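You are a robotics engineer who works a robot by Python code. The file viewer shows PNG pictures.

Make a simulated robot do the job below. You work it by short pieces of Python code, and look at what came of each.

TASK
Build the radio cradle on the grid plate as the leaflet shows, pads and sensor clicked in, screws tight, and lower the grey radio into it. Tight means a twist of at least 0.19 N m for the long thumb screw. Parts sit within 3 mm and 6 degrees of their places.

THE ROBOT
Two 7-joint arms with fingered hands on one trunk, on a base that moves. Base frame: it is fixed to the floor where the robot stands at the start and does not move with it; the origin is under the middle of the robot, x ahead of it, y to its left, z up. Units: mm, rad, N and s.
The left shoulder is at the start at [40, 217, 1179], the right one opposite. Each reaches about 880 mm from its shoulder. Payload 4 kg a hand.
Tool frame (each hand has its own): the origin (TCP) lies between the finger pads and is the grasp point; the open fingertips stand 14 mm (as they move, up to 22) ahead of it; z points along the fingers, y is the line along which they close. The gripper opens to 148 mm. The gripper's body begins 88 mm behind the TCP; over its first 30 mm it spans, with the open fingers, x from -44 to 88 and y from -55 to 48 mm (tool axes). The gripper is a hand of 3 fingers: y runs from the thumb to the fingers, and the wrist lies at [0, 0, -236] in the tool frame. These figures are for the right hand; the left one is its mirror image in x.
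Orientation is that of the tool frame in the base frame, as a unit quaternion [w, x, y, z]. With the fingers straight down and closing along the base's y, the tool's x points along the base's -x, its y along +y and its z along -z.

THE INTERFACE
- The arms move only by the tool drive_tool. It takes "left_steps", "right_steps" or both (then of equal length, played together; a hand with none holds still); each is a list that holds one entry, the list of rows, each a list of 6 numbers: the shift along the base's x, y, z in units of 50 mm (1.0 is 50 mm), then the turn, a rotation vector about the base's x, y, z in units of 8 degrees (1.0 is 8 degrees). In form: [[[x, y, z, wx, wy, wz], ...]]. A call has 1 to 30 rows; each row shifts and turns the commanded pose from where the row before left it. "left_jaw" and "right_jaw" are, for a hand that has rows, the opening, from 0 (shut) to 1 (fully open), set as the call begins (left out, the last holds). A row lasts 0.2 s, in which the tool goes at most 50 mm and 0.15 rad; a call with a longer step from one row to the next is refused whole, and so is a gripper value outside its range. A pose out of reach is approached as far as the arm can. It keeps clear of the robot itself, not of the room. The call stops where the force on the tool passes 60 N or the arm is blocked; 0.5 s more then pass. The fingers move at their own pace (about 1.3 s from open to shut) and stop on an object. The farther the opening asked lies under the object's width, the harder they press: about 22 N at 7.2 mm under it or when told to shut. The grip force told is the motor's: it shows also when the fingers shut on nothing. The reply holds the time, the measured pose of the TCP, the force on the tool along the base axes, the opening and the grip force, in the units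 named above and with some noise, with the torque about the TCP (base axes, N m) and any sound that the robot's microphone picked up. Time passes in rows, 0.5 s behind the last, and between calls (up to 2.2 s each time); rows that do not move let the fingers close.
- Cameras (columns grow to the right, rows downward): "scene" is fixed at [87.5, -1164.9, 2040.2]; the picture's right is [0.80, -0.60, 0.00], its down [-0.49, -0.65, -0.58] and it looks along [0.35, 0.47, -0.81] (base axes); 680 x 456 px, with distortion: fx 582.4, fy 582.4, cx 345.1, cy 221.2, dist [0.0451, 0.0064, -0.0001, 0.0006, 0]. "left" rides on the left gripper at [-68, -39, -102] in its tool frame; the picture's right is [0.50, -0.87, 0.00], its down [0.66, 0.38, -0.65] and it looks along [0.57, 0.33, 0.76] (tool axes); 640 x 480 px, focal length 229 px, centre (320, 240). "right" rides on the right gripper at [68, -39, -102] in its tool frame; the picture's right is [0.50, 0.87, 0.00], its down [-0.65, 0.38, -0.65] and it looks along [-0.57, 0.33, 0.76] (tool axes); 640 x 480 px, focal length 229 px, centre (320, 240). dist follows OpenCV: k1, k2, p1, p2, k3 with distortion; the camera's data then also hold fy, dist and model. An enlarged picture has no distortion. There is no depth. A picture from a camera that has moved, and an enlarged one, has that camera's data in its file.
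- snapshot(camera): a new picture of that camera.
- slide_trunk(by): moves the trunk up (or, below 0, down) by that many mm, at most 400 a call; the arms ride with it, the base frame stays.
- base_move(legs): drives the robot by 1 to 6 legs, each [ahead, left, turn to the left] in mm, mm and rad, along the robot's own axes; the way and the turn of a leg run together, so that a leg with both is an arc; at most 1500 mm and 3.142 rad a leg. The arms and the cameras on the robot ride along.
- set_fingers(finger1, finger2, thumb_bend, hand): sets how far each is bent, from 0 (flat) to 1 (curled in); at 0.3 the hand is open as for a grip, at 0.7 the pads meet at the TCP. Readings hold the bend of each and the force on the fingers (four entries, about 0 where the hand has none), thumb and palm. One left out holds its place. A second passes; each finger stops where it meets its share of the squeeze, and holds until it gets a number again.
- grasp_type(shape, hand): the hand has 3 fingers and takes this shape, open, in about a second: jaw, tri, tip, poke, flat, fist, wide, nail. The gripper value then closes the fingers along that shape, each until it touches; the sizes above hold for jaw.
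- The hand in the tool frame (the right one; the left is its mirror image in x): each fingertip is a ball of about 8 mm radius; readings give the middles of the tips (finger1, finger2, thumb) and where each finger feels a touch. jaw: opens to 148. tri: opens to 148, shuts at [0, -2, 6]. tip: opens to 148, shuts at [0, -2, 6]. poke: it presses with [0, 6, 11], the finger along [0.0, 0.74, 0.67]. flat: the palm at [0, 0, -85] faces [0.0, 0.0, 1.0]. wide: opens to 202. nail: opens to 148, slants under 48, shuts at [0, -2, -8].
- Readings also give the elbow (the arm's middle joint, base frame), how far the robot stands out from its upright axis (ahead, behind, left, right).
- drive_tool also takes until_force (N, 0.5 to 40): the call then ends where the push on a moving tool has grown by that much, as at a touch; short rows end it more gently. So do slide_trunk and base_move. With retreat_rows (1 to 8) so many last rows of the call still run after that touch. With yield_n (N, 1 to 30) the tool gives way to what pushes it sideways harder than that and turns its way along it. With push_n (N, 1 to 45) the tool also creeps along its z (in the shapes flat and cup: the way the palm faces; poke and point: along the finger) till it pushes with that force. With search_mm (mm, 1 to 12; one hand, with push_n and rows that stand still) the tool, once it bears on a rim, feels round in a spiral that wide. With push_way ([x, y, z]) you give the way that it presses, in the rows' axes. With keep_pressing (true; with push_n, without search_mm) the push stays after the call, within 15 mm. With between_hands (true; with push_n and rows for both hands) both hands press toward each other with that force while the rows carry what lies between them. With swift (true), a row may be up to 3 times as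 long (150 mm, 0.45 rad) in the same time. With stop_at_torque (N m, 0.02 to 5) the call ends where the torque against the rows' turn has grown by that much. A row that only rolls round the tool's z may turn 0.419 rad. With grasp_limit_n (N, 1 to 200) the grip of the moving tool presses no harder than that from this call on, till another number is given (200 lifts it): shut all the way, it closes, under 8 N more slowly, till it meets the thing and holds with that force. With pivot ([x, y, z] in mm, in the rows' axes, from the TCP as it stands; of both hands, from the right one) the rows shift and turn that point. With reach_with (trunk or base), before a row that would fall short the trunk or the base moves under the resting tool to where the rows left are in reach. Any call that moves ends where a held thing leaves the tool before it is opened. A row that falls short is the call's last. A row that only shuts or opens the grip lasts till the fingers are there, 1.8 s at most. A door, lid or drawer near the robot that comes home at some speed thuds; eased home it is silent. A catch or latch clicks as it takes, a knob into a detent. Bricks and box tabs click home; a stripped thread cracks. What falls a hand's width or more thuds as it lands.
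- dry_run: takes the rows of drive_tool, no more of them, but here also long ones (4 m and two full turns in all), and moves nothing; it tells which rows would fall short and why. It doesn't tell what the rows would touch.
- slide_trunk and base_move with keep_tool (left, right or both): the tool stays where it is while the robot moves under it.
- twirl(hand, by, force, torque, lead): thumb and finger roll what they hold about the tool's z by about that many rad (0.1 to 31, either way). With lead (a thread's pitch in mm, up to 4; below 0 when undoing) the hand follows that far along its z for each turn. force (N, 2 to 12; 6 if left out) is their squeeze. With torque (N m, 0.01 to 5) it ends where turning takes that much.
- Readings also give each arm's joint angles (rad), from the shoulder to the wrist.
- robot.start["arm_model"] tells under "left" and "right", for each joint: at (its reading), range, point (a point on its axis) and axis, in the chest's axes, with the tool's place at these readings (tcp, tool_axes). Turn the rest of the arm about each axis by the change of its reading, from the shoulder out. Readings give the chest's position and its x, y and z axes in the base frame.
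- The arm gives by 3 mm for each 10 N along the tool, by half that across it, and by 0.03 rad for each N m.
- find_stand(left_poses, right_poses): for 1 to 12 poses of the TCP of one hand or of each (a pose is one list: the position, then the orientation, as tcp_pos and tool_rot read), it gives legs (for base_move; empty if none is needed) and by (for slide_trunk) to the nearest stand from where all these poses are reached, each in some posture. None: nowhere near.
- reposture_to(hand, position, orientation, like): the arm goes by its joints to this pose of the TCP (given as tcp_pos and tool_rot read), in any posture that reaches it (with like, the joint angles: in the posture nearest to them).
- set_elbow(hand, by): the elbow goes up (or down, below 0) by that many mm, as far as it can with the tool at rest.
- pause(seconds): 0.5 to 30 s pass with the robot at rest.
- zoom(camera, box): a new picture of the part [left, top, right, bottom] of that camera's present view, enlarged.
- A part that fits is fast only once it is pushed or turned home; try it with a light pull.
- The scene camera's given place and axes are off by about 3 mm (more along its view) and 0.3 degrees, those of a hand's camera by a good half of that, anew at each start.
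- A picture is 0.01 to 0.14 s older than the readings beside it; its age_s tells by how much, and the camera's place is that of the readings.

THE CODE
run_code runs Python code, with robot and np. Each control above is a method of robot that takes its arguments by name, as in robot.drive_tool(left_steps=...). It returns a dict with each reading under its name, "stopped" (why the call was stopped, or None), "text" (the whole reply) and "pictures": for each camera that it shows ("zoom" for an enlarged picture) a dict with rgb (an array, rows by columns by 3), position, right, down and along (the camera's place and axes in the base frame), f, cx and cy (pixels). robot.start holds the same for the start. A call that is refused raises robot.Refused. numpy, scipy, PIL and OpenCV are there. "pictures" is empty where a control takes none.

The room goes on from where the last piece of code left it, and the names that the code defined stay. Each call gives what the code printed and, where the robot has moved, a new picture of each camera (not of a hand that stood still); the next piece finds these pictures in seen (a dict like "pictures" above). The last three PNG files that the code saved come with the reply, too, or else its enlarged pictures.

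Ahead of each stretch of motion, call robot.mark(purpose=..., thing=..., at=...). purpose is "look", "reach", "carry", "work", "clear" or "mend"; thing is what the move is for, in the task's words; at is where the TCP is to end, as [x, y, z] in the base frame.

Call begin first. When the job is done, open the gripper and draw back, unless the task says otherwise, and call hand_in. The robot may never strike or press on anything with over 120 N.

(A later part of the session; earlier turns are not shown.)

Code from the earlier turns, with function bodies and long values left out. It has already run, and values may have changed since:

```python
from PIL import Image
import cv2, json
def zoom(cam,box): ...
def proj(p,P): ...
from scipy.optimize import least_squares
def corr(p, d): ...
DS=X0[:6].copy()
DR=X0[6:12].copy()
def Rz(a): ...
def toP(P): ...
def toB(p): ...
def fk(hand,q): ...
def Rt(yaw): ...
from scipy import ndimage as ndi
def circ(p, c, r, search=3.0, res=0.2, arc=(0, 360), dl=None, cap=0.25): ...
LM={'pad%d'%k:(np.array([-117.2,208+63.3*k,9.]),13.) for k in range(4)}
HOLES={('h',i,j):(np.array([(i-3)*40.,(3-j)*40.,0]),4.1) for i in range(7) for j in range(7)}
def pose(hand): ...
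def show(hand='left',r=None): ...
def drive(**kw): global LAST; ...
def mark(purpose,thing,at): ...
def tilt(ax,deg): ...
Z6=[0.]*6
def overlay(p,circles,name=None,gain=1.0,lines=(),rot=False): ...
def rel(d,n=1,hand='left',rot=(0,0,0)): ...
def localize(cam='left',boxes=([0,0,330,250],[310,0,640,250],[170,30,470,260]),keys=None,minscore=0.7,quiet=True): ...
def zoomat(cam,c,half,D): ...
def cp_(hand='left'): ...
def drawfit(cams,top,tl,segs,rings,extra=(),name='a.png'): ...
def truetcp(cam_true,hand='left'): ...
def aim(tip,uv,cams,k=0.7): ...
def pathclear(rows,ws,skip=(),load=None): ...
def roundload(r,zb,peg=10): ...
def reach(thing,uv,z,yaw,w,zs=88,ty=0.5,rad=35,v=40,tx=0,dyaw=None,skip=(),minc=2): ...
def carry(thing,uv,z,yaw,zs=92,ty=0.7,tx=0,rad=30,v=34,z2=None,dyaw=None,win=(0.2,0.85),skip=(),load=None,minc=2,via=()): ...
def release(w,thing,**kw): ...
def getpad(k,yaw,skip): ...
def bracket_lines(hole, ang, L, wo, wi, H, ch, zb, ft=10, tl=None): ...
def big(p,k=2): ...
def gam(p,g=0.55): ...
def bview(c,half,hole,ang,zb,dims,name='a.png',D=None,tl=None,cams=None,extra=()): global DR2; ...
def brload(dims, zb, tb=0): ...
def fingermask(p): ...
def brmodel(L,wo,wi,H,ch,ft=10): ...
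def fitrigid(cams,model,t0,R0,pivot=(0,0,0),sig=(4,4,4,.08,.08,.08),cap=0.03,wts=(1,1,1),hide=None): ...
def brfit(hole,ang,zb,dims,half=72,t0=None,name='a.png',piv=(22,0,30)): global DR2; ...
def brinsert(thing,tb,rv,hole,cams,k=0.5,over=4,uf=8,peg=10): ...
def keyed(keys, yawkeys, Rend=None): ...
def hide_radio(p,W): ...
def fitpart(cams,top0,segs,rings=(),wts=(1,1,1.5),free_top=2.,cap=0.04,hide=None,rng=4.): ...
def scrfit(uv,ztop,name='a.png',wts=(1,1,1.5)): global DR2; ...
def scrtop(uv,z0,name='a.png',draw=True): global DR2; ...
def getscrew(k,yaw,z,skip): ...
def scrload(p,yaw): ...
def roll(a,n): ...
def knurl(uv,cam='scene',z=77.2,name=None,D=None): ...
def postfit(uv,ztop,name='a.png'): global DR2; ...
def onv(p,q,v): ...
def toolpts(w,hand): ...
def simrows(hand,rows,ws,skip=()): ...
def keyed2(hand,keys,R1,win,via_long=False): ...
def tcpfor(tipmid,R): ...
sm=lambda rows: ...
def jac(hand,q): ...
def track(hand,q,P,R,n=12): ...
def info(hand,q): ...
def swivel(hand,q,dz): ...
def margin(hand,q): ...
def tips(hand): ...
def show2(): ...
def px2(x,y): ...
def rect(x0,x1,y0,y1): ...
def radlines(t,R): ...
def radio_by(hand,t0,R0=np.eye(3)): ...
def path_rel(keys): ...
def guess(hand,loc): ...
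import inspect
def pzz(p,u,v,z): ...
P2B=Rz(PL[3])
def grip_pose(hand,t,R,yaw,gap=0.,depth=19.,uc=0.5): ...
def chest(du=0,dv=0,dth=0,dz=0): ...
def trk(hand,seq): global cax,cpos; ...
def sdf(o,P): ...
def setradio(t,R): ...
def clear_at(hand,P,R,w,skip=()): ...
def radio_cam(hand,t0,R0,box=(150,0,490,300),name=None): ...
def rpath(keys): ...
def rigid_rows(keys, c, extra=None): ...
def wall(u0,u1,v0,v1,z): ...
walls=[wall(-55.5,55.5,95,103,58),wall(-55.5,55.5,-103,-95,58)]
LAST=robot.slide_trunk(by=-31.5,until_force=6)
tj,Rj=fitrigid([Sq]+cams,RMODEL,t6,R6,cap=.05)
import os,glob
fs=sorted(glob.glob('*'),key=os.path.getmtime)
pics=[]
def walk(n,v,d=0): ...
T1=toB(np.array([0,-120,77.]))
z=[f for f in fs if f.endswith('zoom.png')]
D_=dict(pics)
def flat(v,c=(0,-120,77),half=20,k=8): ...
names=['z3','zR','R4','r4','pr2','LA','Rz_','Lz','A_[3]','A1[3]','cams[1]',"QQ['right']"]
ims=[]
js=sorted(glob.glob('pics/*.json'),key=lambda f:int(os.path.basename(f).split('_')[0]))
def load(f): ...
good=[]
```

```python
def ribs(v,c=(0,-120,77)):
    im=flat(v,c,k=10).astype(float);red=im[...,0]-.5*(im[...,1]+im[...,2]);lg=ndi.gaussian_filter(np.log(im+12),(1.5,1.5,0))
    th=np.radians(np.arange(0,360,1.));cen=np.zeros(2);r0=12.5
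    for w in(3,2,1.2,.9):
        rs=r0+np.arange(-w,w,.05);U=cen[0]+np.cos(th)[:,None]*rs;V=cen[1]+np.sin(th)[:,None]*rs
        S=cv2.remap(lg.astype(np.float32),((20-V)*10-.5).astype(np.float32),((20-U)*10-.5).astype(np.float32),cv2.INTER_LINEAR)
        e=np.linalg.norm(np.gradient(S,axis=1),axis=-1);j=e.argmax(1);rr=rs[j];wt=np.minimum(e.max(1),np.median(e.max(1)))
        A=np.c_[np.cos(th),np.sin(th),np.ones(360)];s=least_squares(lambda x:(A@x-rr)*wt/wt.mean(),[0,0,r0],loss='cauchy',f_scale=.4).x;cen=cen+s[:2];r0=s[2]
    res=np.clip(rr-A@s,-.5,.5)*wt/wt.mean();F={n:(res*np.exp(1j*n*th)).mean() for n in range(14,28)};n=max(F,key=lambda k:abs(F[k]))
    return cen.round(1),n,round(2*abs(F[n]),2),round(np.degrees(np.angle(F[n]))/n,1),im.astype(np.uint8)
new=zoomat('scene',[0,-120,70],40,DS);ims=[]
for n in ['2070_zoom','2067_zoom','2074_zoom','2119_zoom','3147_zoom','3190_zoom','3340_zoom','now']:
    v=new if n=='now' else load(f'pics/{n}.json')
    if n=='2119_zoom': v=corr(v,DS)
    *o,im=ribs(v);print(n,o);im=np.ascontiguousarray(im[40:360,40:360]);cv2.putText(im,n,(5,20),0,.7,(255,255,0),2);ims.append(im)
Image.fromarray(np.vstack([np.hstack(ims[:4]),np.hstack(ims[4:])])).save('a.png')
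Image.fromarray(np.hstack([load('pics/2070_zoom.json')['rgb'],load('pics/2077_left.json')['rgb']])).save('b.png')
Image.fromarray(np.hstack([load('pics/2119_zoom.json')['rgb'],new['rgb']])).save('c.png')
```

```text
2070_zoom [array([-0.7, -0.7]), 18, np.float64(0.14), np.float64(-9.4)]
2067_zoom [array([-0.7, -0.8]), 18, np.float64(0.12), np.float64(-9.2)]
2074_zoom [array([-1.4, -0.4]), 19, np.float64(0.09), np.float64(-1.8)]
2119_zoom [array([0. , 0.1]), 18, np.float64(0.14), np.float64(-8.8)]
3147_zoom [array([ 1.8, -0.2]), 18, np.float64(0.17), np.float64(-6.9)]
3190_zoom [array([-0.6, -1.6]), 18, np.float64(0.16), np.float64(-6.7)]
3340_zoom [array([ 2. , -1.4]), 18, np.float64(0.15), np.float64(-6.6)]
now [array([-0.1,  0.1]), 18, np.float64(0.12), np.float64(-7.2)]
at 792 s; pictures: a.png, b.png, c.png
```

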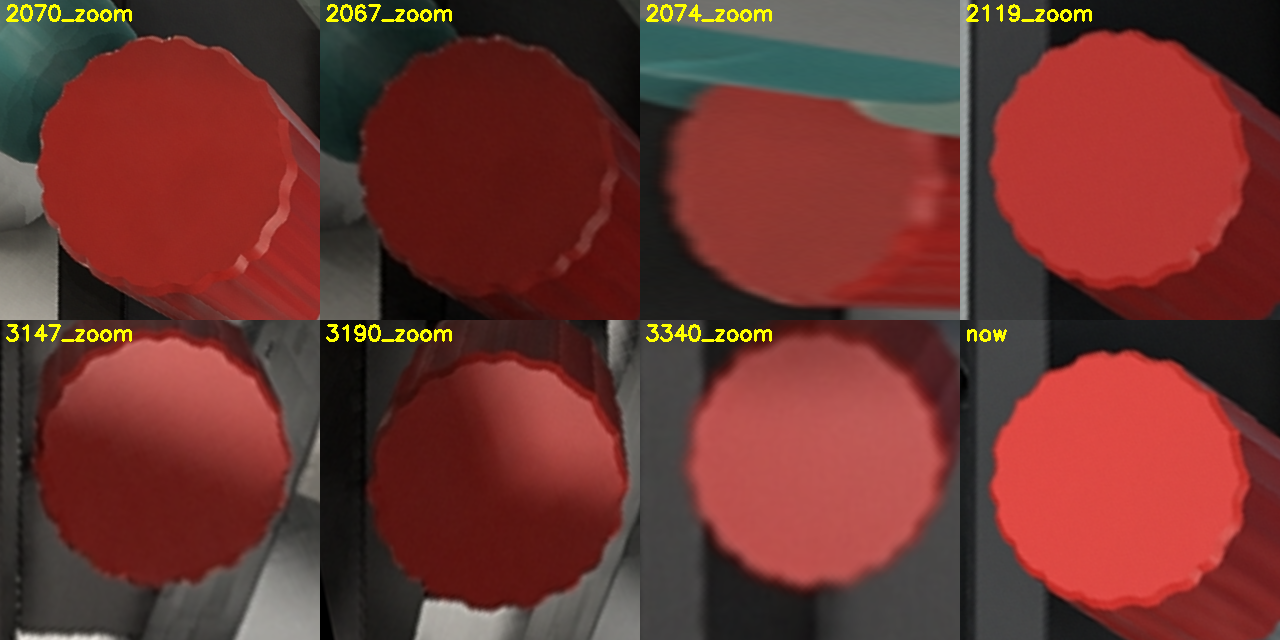

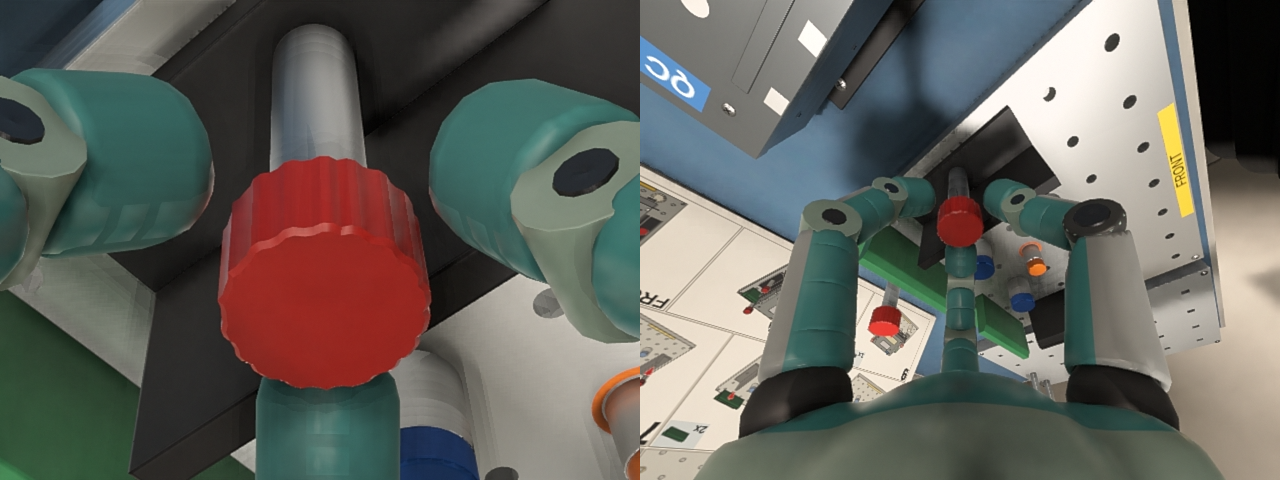

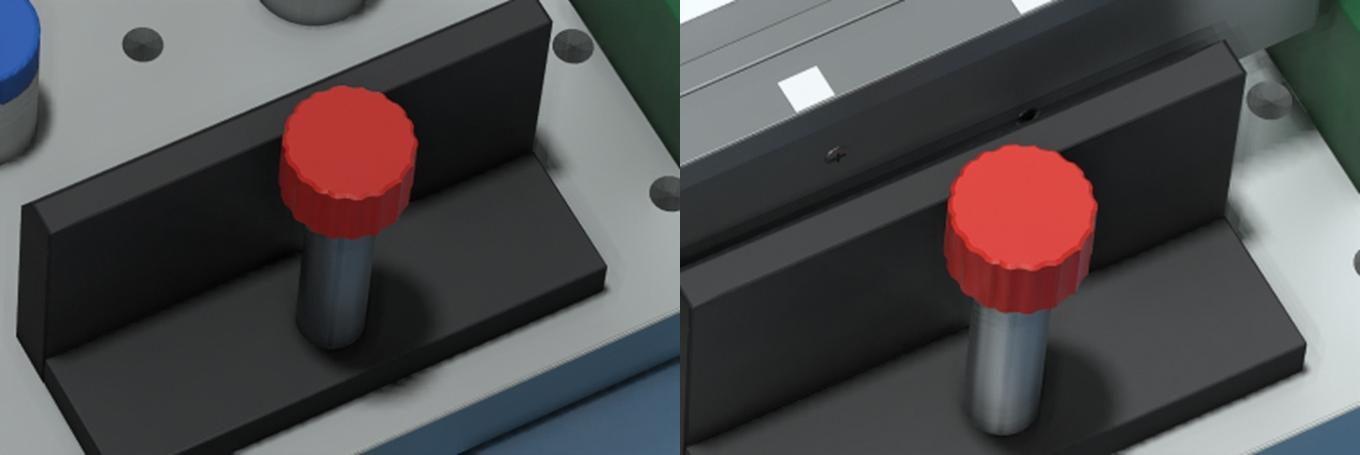

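```python
for n in ['2865_zoom','2922_left','3037_zoom','3056_zoom']:
    *o,im=ribs(load(f'pics/{n}.json'));print(n,o)
meta=[(f,json.load(open(f))) for f in js]
for name,c in [('T0',(120,-80,77)),('T1',(0,-120,77)),('T2',(120,80,77)),('T3',(0,120,77))]:
    Tb=toB(np.array(c,float));out=[]
    for f,v in meta:
        q=proj(v,Tb);dv=Tb-np.array(v['position']);dz=dv@np.array(v['along']);el=-dv[2]/np.linalg.norm(dv)
        if dz>0 and 25<q[0]<615 and 25<q[1]<430 and v['f']/dz>2.2 and el>.6:
            v=load(f)
            if abs(v['position'][2]-2040)<5: v=corr(v,DS)
            im=flat(v,c,k=2).astype(float)[24:56,24:56];red=((im[...,0]>1.6*im[...,1])&(im[...,0]>1.6*im[...,2])&(im[...,1]<1.35*im[...,2]+10)).mean()
            if red>.85:
                cen,n,a,ph,_=ribs(v,c)
                if n==18 and a>.08: out.append((os.path.basename(f)[:-5],float(ph)))
    cen,n,a,ph,_=ribs(zoomat('scene',np.array(c)-[0,0,7],40,DS),c)
    print(name,out,'now',n,a,ph)
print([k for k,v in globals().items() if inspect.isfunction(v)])
```

```text
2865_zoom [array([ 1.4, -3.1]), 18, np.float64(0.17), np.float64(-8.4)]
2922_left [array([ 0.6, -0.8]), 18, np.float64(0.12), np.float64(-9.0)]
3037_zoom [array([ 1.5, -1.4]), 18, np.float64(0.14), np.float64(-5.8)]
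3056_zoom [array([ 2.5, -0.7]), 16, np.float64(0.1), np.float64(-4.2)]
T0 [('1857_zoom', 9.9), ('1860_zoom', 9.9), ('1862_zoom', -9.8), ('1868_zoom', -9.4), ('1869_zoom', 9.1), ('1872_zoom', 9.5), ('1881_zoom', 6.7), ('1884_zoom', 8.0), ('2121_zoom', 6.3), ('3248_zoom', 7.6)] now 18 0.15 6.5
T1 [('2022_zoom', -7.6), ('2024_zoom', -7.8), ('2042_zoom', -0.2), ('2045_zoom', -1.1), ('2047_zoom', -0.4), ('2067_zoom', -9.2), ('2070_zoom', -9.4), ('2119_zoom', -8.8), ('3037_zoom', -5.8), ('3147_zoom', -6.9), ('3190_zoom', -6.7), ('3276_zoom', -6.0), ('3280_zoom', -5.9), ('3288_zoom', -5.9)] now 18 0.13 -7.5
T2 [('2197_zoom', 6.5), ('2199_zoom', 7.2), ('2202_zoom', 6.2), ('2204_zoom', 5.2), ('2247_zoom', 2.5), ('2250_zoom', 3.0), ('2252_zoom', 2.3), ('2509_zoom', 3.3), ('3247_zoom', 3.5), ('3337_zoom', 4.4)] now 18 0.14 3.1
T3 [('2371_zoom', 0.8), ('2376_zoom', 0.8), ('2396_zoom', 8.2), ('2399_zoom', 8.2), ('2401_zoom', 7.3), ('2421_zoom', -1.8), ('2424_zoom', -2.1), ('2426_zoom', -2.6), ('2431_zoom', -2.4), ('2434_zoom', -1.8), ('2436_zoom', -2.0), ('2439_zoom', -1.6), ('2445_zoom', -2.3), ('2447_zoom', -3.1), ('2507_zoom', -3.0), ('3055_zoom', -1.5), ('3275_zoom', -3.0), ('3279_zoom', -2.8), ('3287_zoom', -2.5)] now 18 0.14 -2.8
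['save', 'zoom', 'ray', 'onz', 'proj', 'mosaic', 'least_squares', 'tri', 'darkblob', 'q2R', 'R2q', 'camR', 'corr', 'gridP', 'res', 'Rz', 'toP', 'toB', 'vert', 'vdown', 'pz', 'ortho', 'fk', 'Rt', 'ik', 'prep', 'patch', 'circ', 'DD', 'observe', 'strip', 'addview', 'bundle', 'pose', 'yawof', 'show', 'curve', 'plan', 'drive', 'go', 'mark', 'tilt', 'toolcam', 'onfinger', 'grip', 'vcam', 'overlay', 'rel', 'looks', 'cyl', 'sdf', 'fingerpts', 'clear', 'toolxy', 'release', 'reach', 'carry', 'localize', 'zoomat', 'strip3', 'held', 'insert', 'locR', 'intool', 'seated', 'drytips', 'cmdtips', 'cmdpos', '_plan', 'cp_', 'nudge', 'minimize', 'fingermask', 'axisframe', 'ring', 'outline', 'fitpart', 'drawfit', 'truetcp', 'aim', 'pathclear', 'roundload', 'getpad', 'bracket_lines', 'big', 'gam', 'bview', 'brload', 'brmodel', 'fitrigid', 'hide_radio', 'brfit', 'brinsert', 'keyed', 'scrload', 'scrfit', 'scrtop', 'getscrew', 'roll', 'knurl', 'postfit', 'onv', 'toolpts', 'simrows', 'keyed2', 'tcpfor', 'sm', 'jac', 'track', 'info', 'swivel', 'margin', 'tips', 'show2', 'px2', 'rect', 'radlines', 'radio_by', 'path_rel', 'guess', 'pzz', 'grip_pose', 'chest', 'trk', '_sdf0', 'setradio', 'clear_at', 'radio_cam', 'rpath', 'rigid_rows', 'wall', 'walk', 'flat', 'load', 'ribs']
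at 792 s; pictures: 3391_zoom.png, 3393_zoom.png, 3395_zoom.png
```

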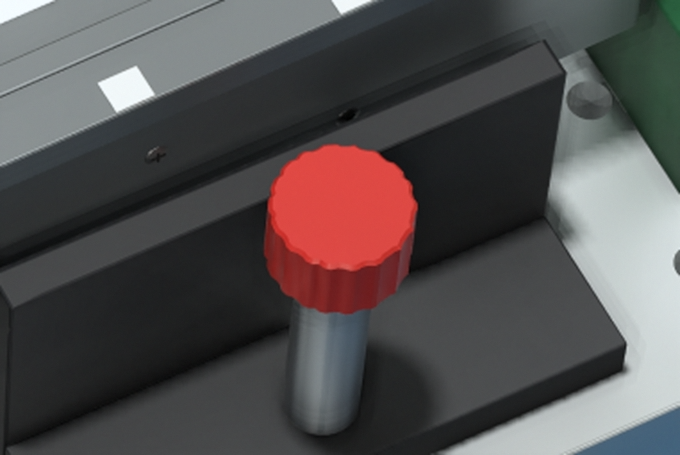

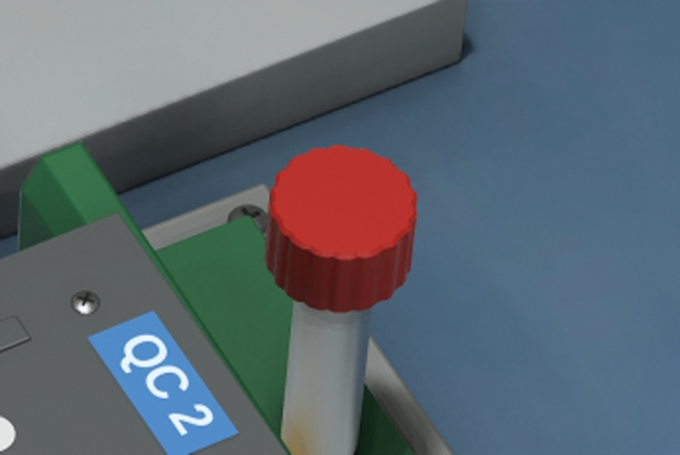

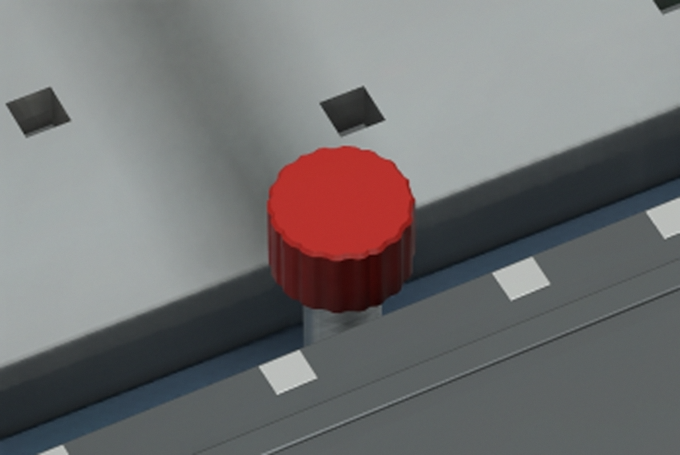

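```python
old=corr(load('pics/2119_zoom.json'),DS)
news=[zoomat('scene',[0,-120,50],40,DS) for _ in range(12)]
def unwrap(v,r=6.3,z0=12,z1=62,k=8):
    a=np.radians(np.arange(150,330,.5));z=np.arange(z1,z0,-1/k);A,Z=np.meshgrid(a,z)
    W=np.c_[r*np.cos(A).ravel(),-120+r*np.sin(A).ravel(),Z.ravel()];q=proj(v,toB(W)).reshape(*A.shape,2).astype(np.float32)
    return cv2.remap(v['rgb'].astype(np.float32),q[...,0],q[...,1],cv2.INTER_CUBIC)
def enh(im,s1,s2,g,mask=None):
    lg=np.log(im.astype(float)+8);m=np.ones(lg.shape[:2]) if mask is None else mask.astype(float)
    G=lambda s:ndi.gaussian_filter(lg*m[...,None],(s,s,0))/np.maximum(ndi.gaussian_filter(m,s),1e-3)[...,None]
    return np.clip(128+g*(G(s1)-G(s2))*m[...,None],0,255).astype(np.uint8)
g_=(np.arange(320)+.5)/8-20;M=np.hypot(*np.meshgrid(g_,g_))<11
o70=load('pics/2070_zoom.json');o47=load('pics/3147_zoom.json')
tops=[flat(o70,(-.7,-120.7,77)),flat(old),np.mean([flat(v) for v in news],0),flat(o47,(1.8,-120.2,77))]
top_=np.hstack([np.repeat(enh(t_,3,25,6000,M)[...,:1],3,2) for t_ in tops])
sh=[unwrap(old),np.mean([unwrap(v) for v in news],0)]
sh_=np.hstack([np.clip(s*1.6,0,255).astype(np.uint8) for s in sh]+[enh(s,1.5,(14),900) for s in sh])
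Image.fromarray(top_).save('a.png');Image.fromarray(sh_).save('b.png')
```

```text
at 792 s; pictures: a.png, b.png
```

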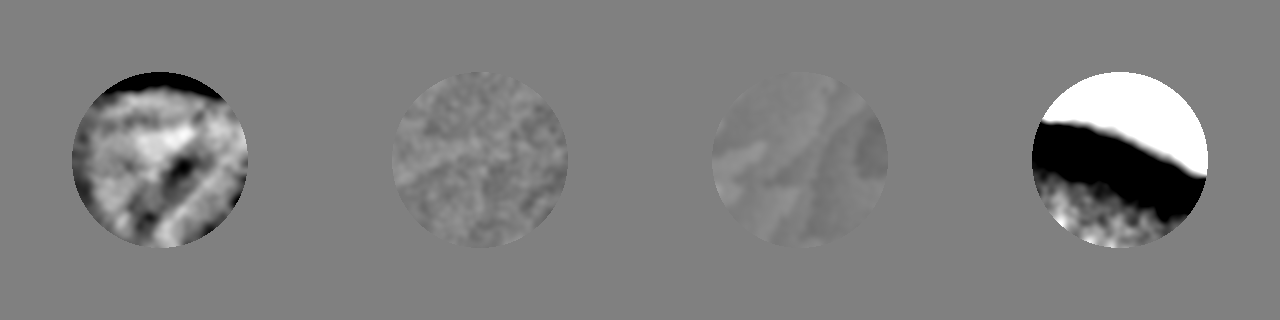

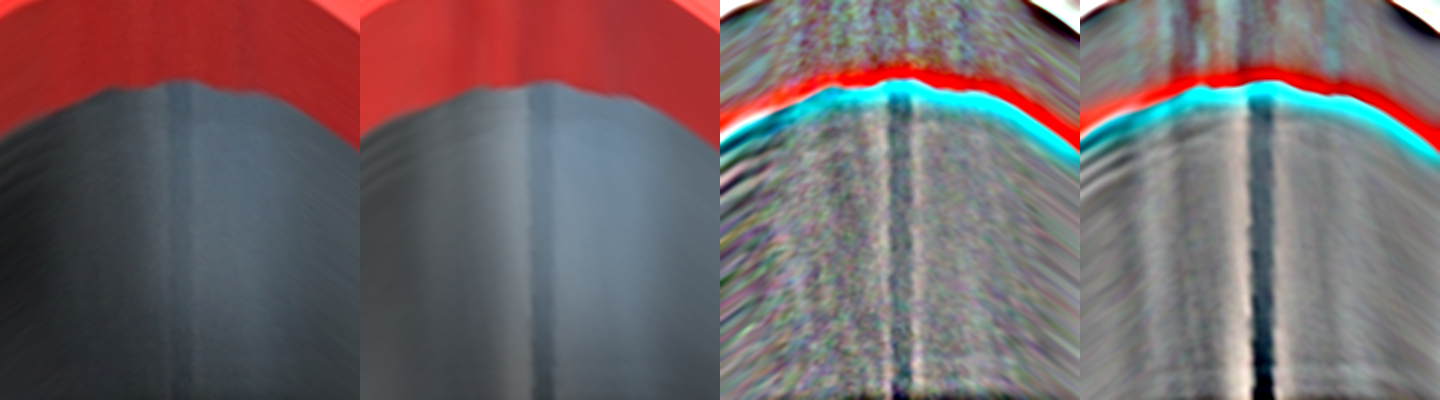

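```python
news+=[zoomat('scene',[0,-120,50],40,DS) for _ in range(12)]
def hp(im,s1=3,s2=14):
    lg=np.log(im[...,0].astype(float)+8);m=M.astype(float);G=lambda s:ndi.gaussian_filter(lg*m,s)/np.maximum(ndi.gaussian_filter(m,s),1e-3)
    return (G(s1)-G(s2))*m
ref=hp(np.mean([flat(v) for v in news],0));M2=np.hypot(*np.meshgrid(g_,g_))<10.3;outs=[ref]
for n in ['2119_zoom','2047_zoom','2024_zoom','2070_zoom','2067_zoom']:
    v=load(f'pics/{n}.json');sc=abs(v['position'][2]-2040)<5
    if sc: v=corr(v,DS)
    cen=ribs(v)[0];a=hp(flat(v,(cen[0],-120+cen[1],77)));outs.append(a);cc=[]
    for d in range(-180,180):
        b=ndi.rotate(a,d,reshape=False,order=1);cc.append(np.corrcoef(b[M2],ref[M2])[0,1])
    cc=np.array(cc);print(n,'best turn since then',cc.argmax()-180,round(cc.max(),2),{d:round(cc[d+180],2) for d in(-38,-18,2,22,42)})
Image.fromarray(np.hstack([np.clip(128+50*o/o[M2].std(),0,255).astype(np.uint8)[60:260,60:260] for o in outs])).resize((1500,250)).save('a.png')
```

```text
2119_zoom best turn since then -4 0.19 {-38: np.float64(-0.09), -18: np.float64(-0.01), 2: np.float64(0.15), 22: np.float64(0.11), 42: np.float64(0.1)}
2047_zoom best turn since then -88 0.16 {-38: np.float64(-0.09), -18: np.float64(0.1), 2: np.float64(0.08), 22: np.float64(-0.05), 42: np.float64(-0.21)}
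2024_zoom best turn since then -16 0.12 {-38: np.float64(0.01), -18: np.float64(0.11), 2: np.float64(-0.03), 22: np.float64(0.02), 42: np.float64(-0.0)}
2070_zoom best turn since then 27 0.15 {-38: np.float64(0.07), -18: np.float64(-0.13), 2: np.float64(-0.02), 22: np.float64(0.13), 42: np.float64(0.11)}
2067_zoom best turn since then 32 0.16 {-38: np.float64(-0.01), -18: np.float64(-0.1), 2: np.float64(-0.01), 22: np.float64(0.09), 42: np.float64(0.12)}
at 792 s; pictures: a.png
```

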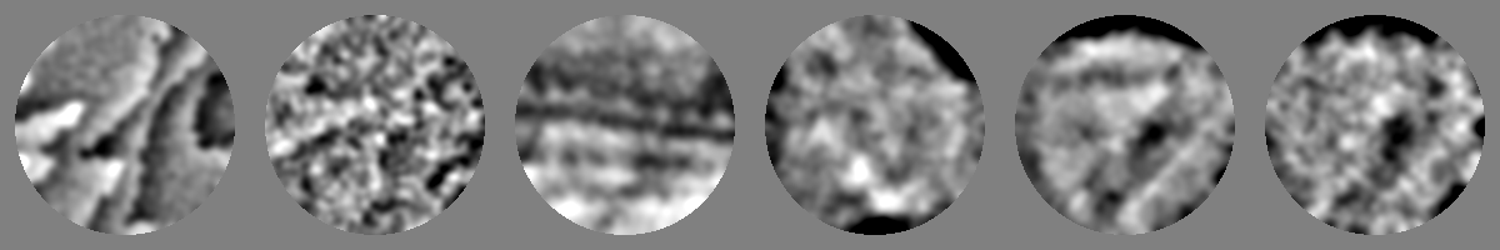

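```python
print(LM['scr0'])
setradio(np.array([-1.05,.2,84.7]),Rz(np.radians(.8)))
def scrpose(tl,off,zc,turn=0):
    R=tilt([0,0,1],-turn)@tilt([1,0,0],tl)@Rt(120+off);return np.array([0,-120,zc])-P2B.T@(R@[0,0,6.]),R
for tl in(12,16,20):
    for off in(3,6):
        zc=70.5;P,R=scrpose(tl,off,zc);o=[]
        for up in(12,6,0): o.append([c for c in clear_at('right',P-P2B.T@R[:,2]*up,R,36) if c[1] in('radio','T1','BRw')])
        print(tl,off,o)
        for turn in(0,12,18):
            P,R=scrpose(tl,off,zc,turn);T,_=toolpts(26,'right');print('     turn',turn,clear_at('right',P,R,26,skip=('T1',))[:2],'tip z',(P+T@R.T@P2B)[[0,21,42],2].round(1))
```

```text
(array([174.79, 205.88,  69.48]), 12.8)
12 3 [[(5.9, 'T1'), (11.7, 'radio'), (19.8, 'BRw')], [(4.3, 'T1'), (8.9, 'radio'), (13.8, 'BRw')], [(4.4, 'T1'), (5.6, 'radio'), (7.8, 'BRw')]]
     turn 0 [(7.5, 'radio'), (8.0, 'BRw')] tip z [66.1 72.5 72.9]
     turn 12 [(1.1, 'radio'), (7.0, 'BRw')] tip z [66.1 72.5 72.9]
     turn 18 [(-1.6, 'radio'), (6.7, 'BRw')] tip z [66.1 72.5 72.9]
12 6 [[(5.9, 'T1'), (10.6, 'radio'), (19.8, 'BRw')], [(4.3, 'T1'), (8.4, 'radio'), (13.8, 'BRw')], [(4.4, 'T1'), (6.2, 'radio'), (7.8, 'BRw')]]
     turn 0 [(7.9, 'BRw'), (8.7, 'radio')] tip z [66.2 72.3 73.1]
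     turn 12 [(2.4, 'radio'), (7.1, 'BRw')] tip z [66.2 72.3 73.1]
     turn 18 [(-0.5, 'radio'), (6.6, 'BRw')] tip z [66.2 72.3 73.1]
16 3 [[(5.9, 'T1'), (12.9, 'radio'), (20.7, 'BRw')], [(4.2, 'T1'), (10.5, 'radio'), (14.7, 'BRw')], [(4.0, 'T1'), (7.2, 'radio'), (8.7, 'BRw')]]
     turn 0 [(8.8, 'BRw'), (9.0, 'radio')] tip z [64.7 73.1 73.7]
     turn 12 [(2.6, 'radio'), (7.7, 'BRw')] tip z [64.7 73.1 73.7]
     turn 18 [(-0.1, 'radio'), (7.3, 'BRw')] tip z [64.7 73.1 73.7]
16 6 [[(5.9, 'T1'), (11.9, 'radio'), (20.8, 'BRw')], [(4.1, 'T1'), (9.7, 'radio'), (14.8, 'BRw')], [(4.0, 'T1'), (7.5, 'radio'), (8.9, 'BRw')]]
     turn 0 [(8.7, 'BRw'), (10.0, 'radio')] tip z [64.7 72.9 73.9]
     turn 12 [(3.8, 'radio'), (7.7, 'BRw')] tip z [64.7 72.9 73.9]
     turn 18 [(0.9, 'radio'), (7.2, 'BRw')] tip z [64.7 72.9 73.9]
20 3 [[(5.9, 'T1'), (14.1, 'radio'), (21.6, 'BRw')], [(4.1, 'T1'), (11.9, 'radio'), (15.6, 'BRw')], [(3.4, 'T1'), (8.7, 'radio'), (9.6, 'BRw')]]
     turn 0 [(9.6, 'BRw'), (10.5, 'radio')] tip z [63.3 73.8 74.4]
     turn 12 [(4.1, 'radio'), (8.3, 'BRw')] tip z [63.3 73.8 74.4]
     turn 18 [(1.4, 'radio'), (8.0, 'BRw')] tip z [63.3 73.8 74.4]
20 6 [[(5.9, 'T1'), (13.1, 'radio'), (21.6, 'BRw')], [(4.0, 'T1'), (10.8, 'radio'), (15.6, 'BRw')], [(3.4, 'T1'), (8.6, 'radio'), (9.6, 'BRw')]]
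     turn 0 [(9.6, 'BRw'), (11.2, 'radio')] tip z [63.4 73.4 74.7]
     turn 12 [(5.3, 'radio'), (8.3, 'BRw')] tip z [63.4 73.4 74.7]
     turn 18 [(2.3, 'radio'), (7.8, 'BRw')] tip z [63.4 73.4 74.7]
at 792 s; pictures: none, as the robot has not moved
```

```python
Ps_,Rs_=scrpose(14,10,70.);ax=-P2B.T@Rs_[:,2];Ph=Ps_+ax*28;b=cp_('right')
rr=keyed2('right',[(6,b+(Ph-b)*[.8,.8,.6]),(11,Ph)],Rs_,(0,9))
print(Ph,simrows('right',rr,lambda i:[148 if i<2 else 90 if i<5 else 38] )[0]);dr=robot.dry_run(right_steps=[rr])['text'];print(dr[:200])
cpos,cax=chest();q=track('right',np.array(LAST['right_joint angles']),Ph,Rs_);print(q.round(2),margin('right',q),toP(cpos+fk('right',q)[2]@cax.T)[[3,5]].round(0))
if dr.startswith('every row'):
    mark('mend','long thumb screw',Ph)
    drive(right_steps=[rr],right_jaw=38/148);print(LAST['stopped']);show('right');print(tips('right').round(1),LAST['right_joint angles'])
```

```text
[   0.   -128.23  102.99] [(15.9, 'T1', 10), (18.9, 'radio', 10), (35.9, 'BRw', 10), (41.0, 'earR', 10), (74.3, 'GRw', 10)]
every row is in reach
right fingertips at the last pose, as now bent (base frame): [[578.0, -753.0, 918.0], [508.0, -632.0, 944.0], [650.0, -634.0, 950.0]]
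[-0.37  1.91  0.51  2.14 -1.57  1.53 -0.09] 0.36940155405667197 [[-157. -416.  341.]
 [  -0. -185.  332.]]
None
r t 794.6 p [  -1.76 -128.    103.64] yaw 130.8 z [ -3.31 239.41] F [-0.51  0.    0.3 ] T [0.02 0.01 0.  ] w 38.1 g 0.0 j7 -0.093 | stop: None
   > right joints allow a turn about the tool's z of: [2.967, -2.793]
[[   2.9 -151.6   92.2]
 [ -26.  -118.6  100. ]
 [  18.4 -109.8  101.7]] [-0.4, 1.871, 0.593, 2.157, -1.611, 1.607, -0.093]
at 795 s; pictures: scene, right
```

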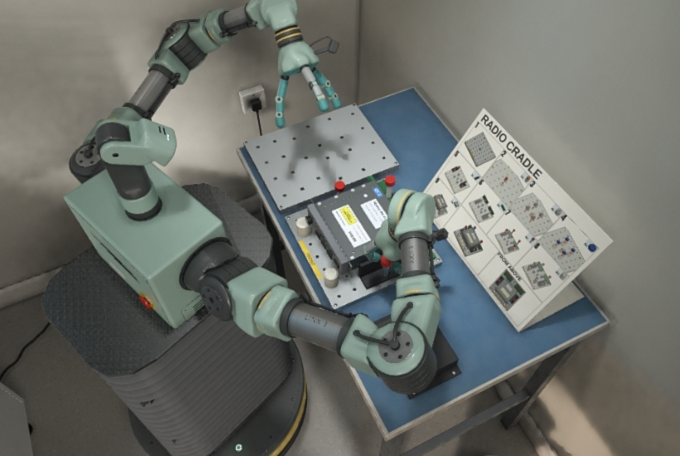

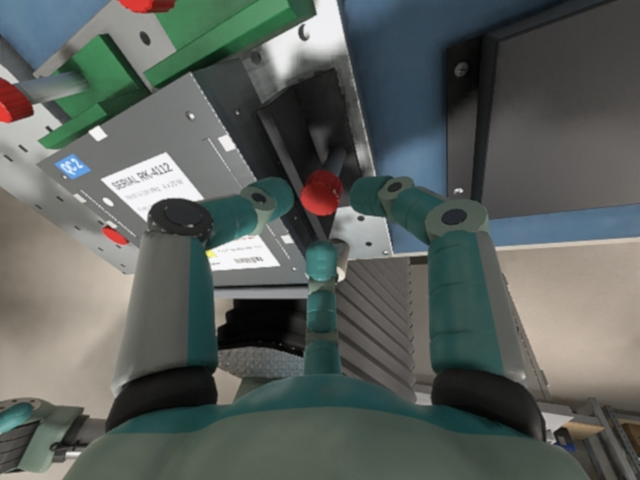

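```python
q=zoomat('right',[0,-120,70],45,DR)
ca,sa=circ(q,np.array([0,-120,77.]),12.6,search=6,cap=.1);print('head as the hand sees it',ca,sa)
try:
    Dn=localize('right',boxes=([200,0,500,280],[60,0,360,225]),keys=[k for k in HOLES if HOLES[k][0][1]==-120 or HOLES[k][0][0]==120],quiet=False)
    pc=robot.snapshot(camera='right')['pictures']['right'];print('camera shift',toP(corr(pc,Dn)['position'])-toP(corr(pc,DR)['position']))
except Exception as e: print(e)
print('cmd',cp_('right'),'meas',toP(pose('right')[0]),'planned',Ph)
overlay(big(q),[(ca,12.6)]+[(c,8) for c in tips('right')],'a.png',gain=1.5,lines=walls+radlines(tj,Rj)[3:4])
overlay(big(zoomat('scene',[0,-120,80],60,DS)),[([0,-120,77],12.6)]+[(c,8) for c in tips('right')],'b.png',gain=1.2)
```

```text
head as the hand sees it [  -1.77 -120.36   77.  ] 1.732946190237999
loc 5 [-1.11 -0.35 -0.35 -0.25 -0.2  -0.43] 0.23361387014423
camera shift [0.85 0.84 0.25]
cmd [  -0.22 -128.22  103.29] meas [  -1.76 -128.    103.64] planned [   0.   -128.23  102.99]
at 795 s; pictures: scene, a.png, b.png
```

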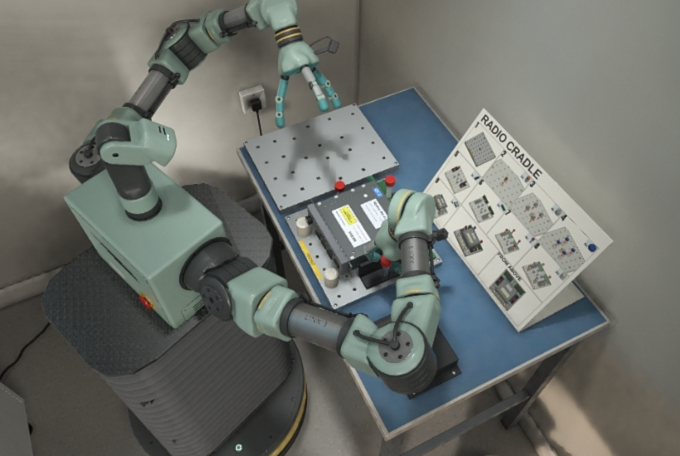

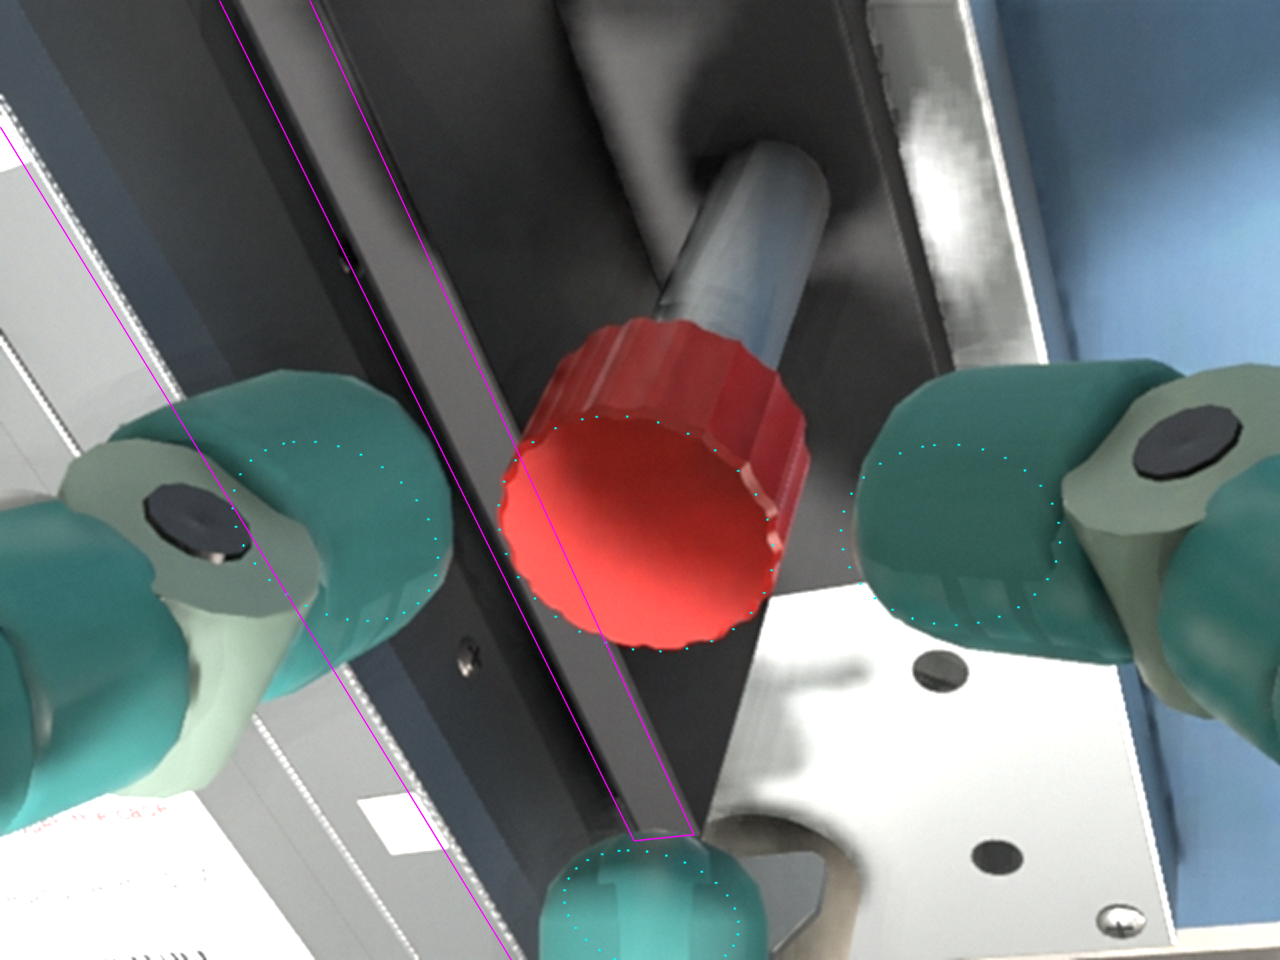

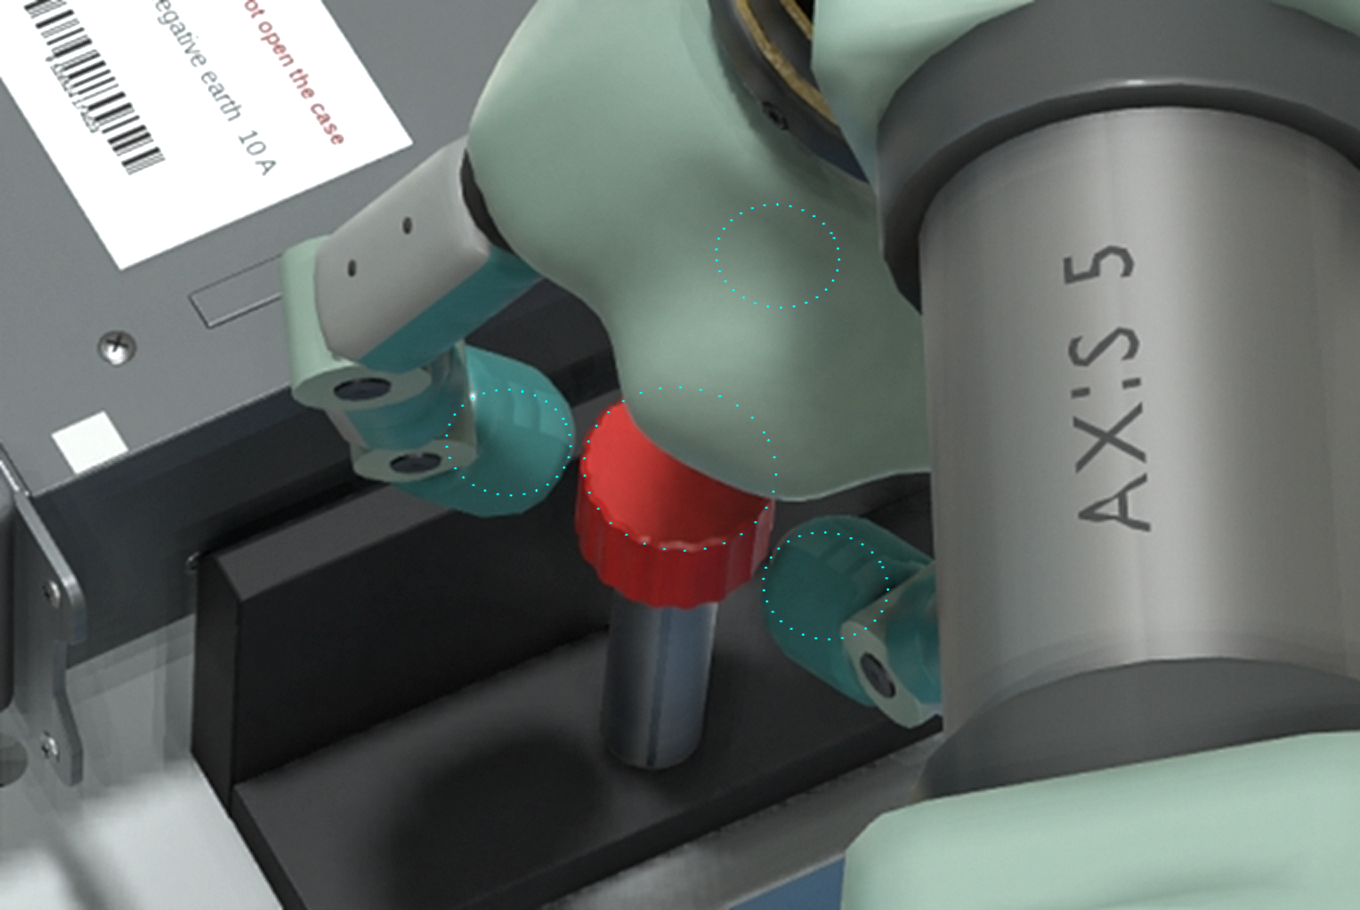

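```python
d_=(Ps_-Ph)+[0,-.6,-.4]
mark('mend','long thumb screw',Ps_)
drive(right_steps=[path_rel([(3,d_*.6),(7,d_)])[0]],right_jaw=35/148,until_force=4);print(LAST['stopped']);show('right')
if LAST['stopped'] is None:
    drive(right_steps=[[Z6]*5],right_jaw=0);show('right');print(tips('right').round(1),LAST['right_finger forces'],LAST['right_touch'],LAST['right_mean force'])
    q=zoomat('right',[0,-120,70],45,DR);overlay(big(q),[],'a.png',gain=1.6)
    print('ribs',ribs(zoomat('scene',[0,-120,70],40,DS))[:4])
```

```text
None
r t 796.6 p [  -0.54 -121.56   76.14] yaw 130.8 z [ -3.31 239.41] F [ 0.45 -0.22 -0.6 ] T [ 0.   -0.02  0.03] w 34.0 g 0.1 j7 -0.031 | stop: None
   > right joints allow a turn about the tool's z of: [2.967, -2.967]
r t 798.5 p [  -1.   -121.85   74.94] yaw 130.8 z [ -1.44 238.76] F [-0.4   1.04  0.3 ] T [-0.03 -0.01  0.  ] w 22.1 g 15.5 j7 -0.03 | stop: None
   > right joints allow a turn about the tool's z of: [2.967, -2.967]
[[   1.5 -137.4   65.5]
 [ -17.7 -115.5   72. ]
 [  13.2 -108.7   71.5]] [13.6, 12.7, 0.0, 0.0, 14.5, 0.1] [[11.9, 6.0, 7.5], [-11.3, 5.8, 4.8], [0.1, -14.0, 5.1]] [0.16, 0.51, 0.08]
ribs (array([-0.8,  1.3]), 19, np.float64(0.12), np.float64(-7.6))
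at 799 s; pictures: scene, right, a.png
```

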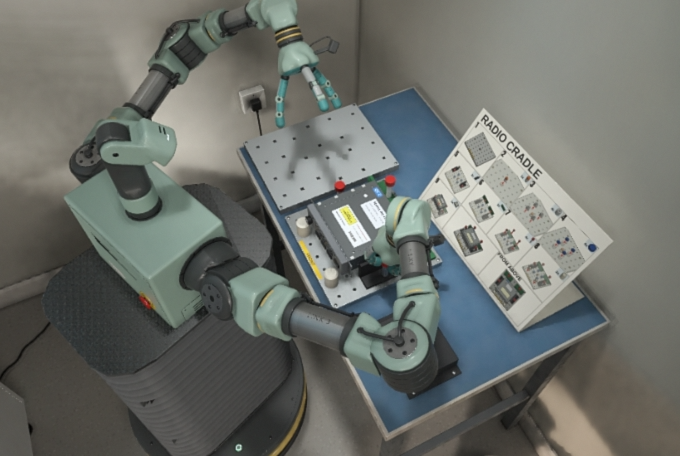

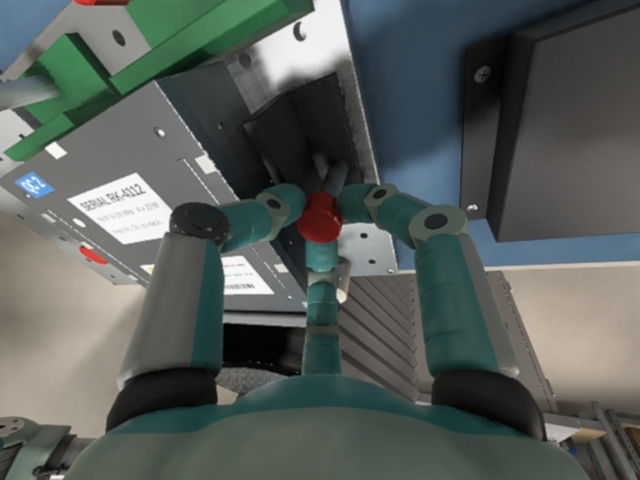

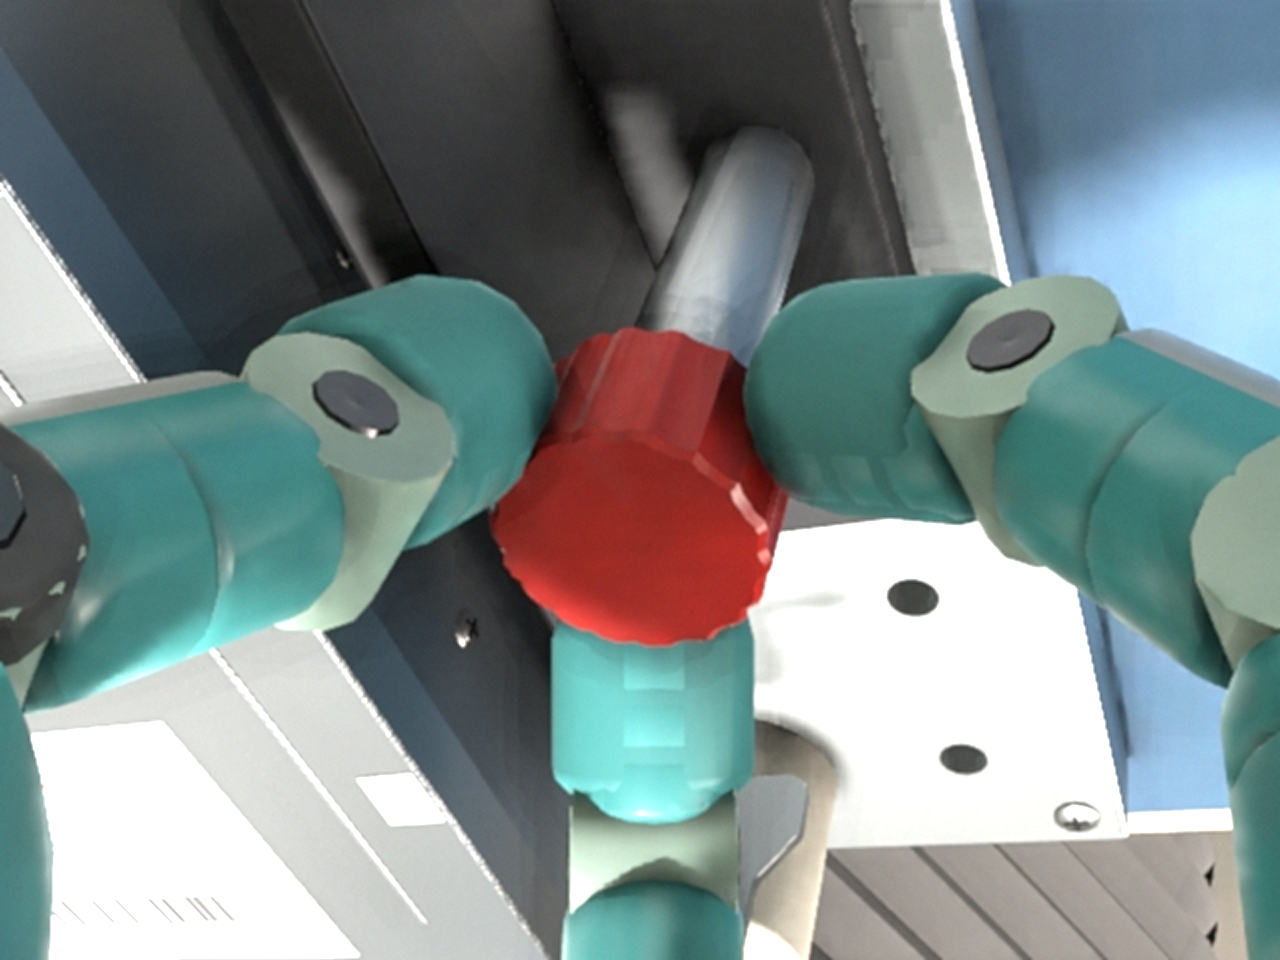

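```python
def headphase():
    q=corr(zoom('right',[275,170,365,260]),DR);ca,sa=circ(q,np.array([-1,-120.3,77.]),12.6,search=5,cap=.1);return ribs(q,(ca[0],ca[1],77))[:4]
print('before',headphase())
mark('work','long thumb screw',toP(pose('right')[0]))
pv=(pose('right')[1]@[0,0,6.]).tolist()
drive(right_steps=[rel([0,0,0],20,rot=[0,0,-20])],pivot=pv,stop_at_torque=0.26);show('right');print([l for l in LAST['text'].split('\n') if not l.startswith('left')])
print('after',headphase())
q=zoomat('right',[0,-120,70],45,DR);overlay(big(q),[],'a.png',gain=1.6)
```

```text
before (array([ 0.5, -0.4]), 18, np.float64(0.11), np.float64(-5.4))
r t 802.7 p [  -1.56 -121.55   74.54] yaw 119.4 z [ 46.44 232.87] F [-1.42 -0.58  0.  ] T [-0.07 -0.03  0.24] w 22.7 g 22.1 j7 0.22 | stop: stopped in row 13 (right hand): the torque grew by the amount asked; the commanded pose is now the measured one
   > right joints allow a turn about the tool's z of: [2.793, -3.142]
   > stopped in row 13 (right hand): the torque grew by the amount asked; the commanded pose is now the measured one
['clock: 802.7', 'right_tcp_pos: [578.6, -667.7, 914.5]', 'right_tool_rot: [-0.116, 0.802, -0.585, -0.029]', 'right_force: [-1.5, -0.3, 0.0]', 'right_torque: [-0.07, -0.02, 0.24]', 'right_width: 22.7', 'right_gripper_force: 22.1', 'right_shape: tip', 'right_bend: [0.65, 0.66, 0.63]', 'right_finger forces: [20.6, 20.9, 0.0, 0.0, 20.4, 0.0]', 'right_fingertips: [[16.1, 7.1, 6.5], [-13.1, 9.9, 4.5], [-0.1, -19.1, 4.9]]', 'right_touch: [[12.2, 4.6, 5.6], [-10.4, 5.6, 5.7], [0.0, -14.2, 5.0]]', 'right_joint angles: [-0.447, 1.859, 0.569, 2.236, -1.686, 1.496, 0.22]', 'right_elbow: [372.9, -929.7, 1159.1]', "right joints allow a turn about the tool's z of: [2.793, -3.142]", 'trunk travel left (down, up): [-233.0, 273.0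]', 'robot x, y, heading: [162.5, -400.9, 0.181]', 'stands out: [575.0, 276.0, 414.0, 640.0]', 'chest position: [165.6, -399.7, 1061.7]', 'chest axes: [[0.9839, 0.1787, -0.0038], [-0.1787, 0.9839, 0.0013], [0.004, -0.0006, 1.0]]', 'stopped in row 13 (right hand): the torque grew by the amount asked; the commanded pose is now the measured one']
after (array([0.2, 0. ]), 18, np.float64(0.11), np.float64(-7.1))
at 803 s; pictures: scene, right, a.png
```

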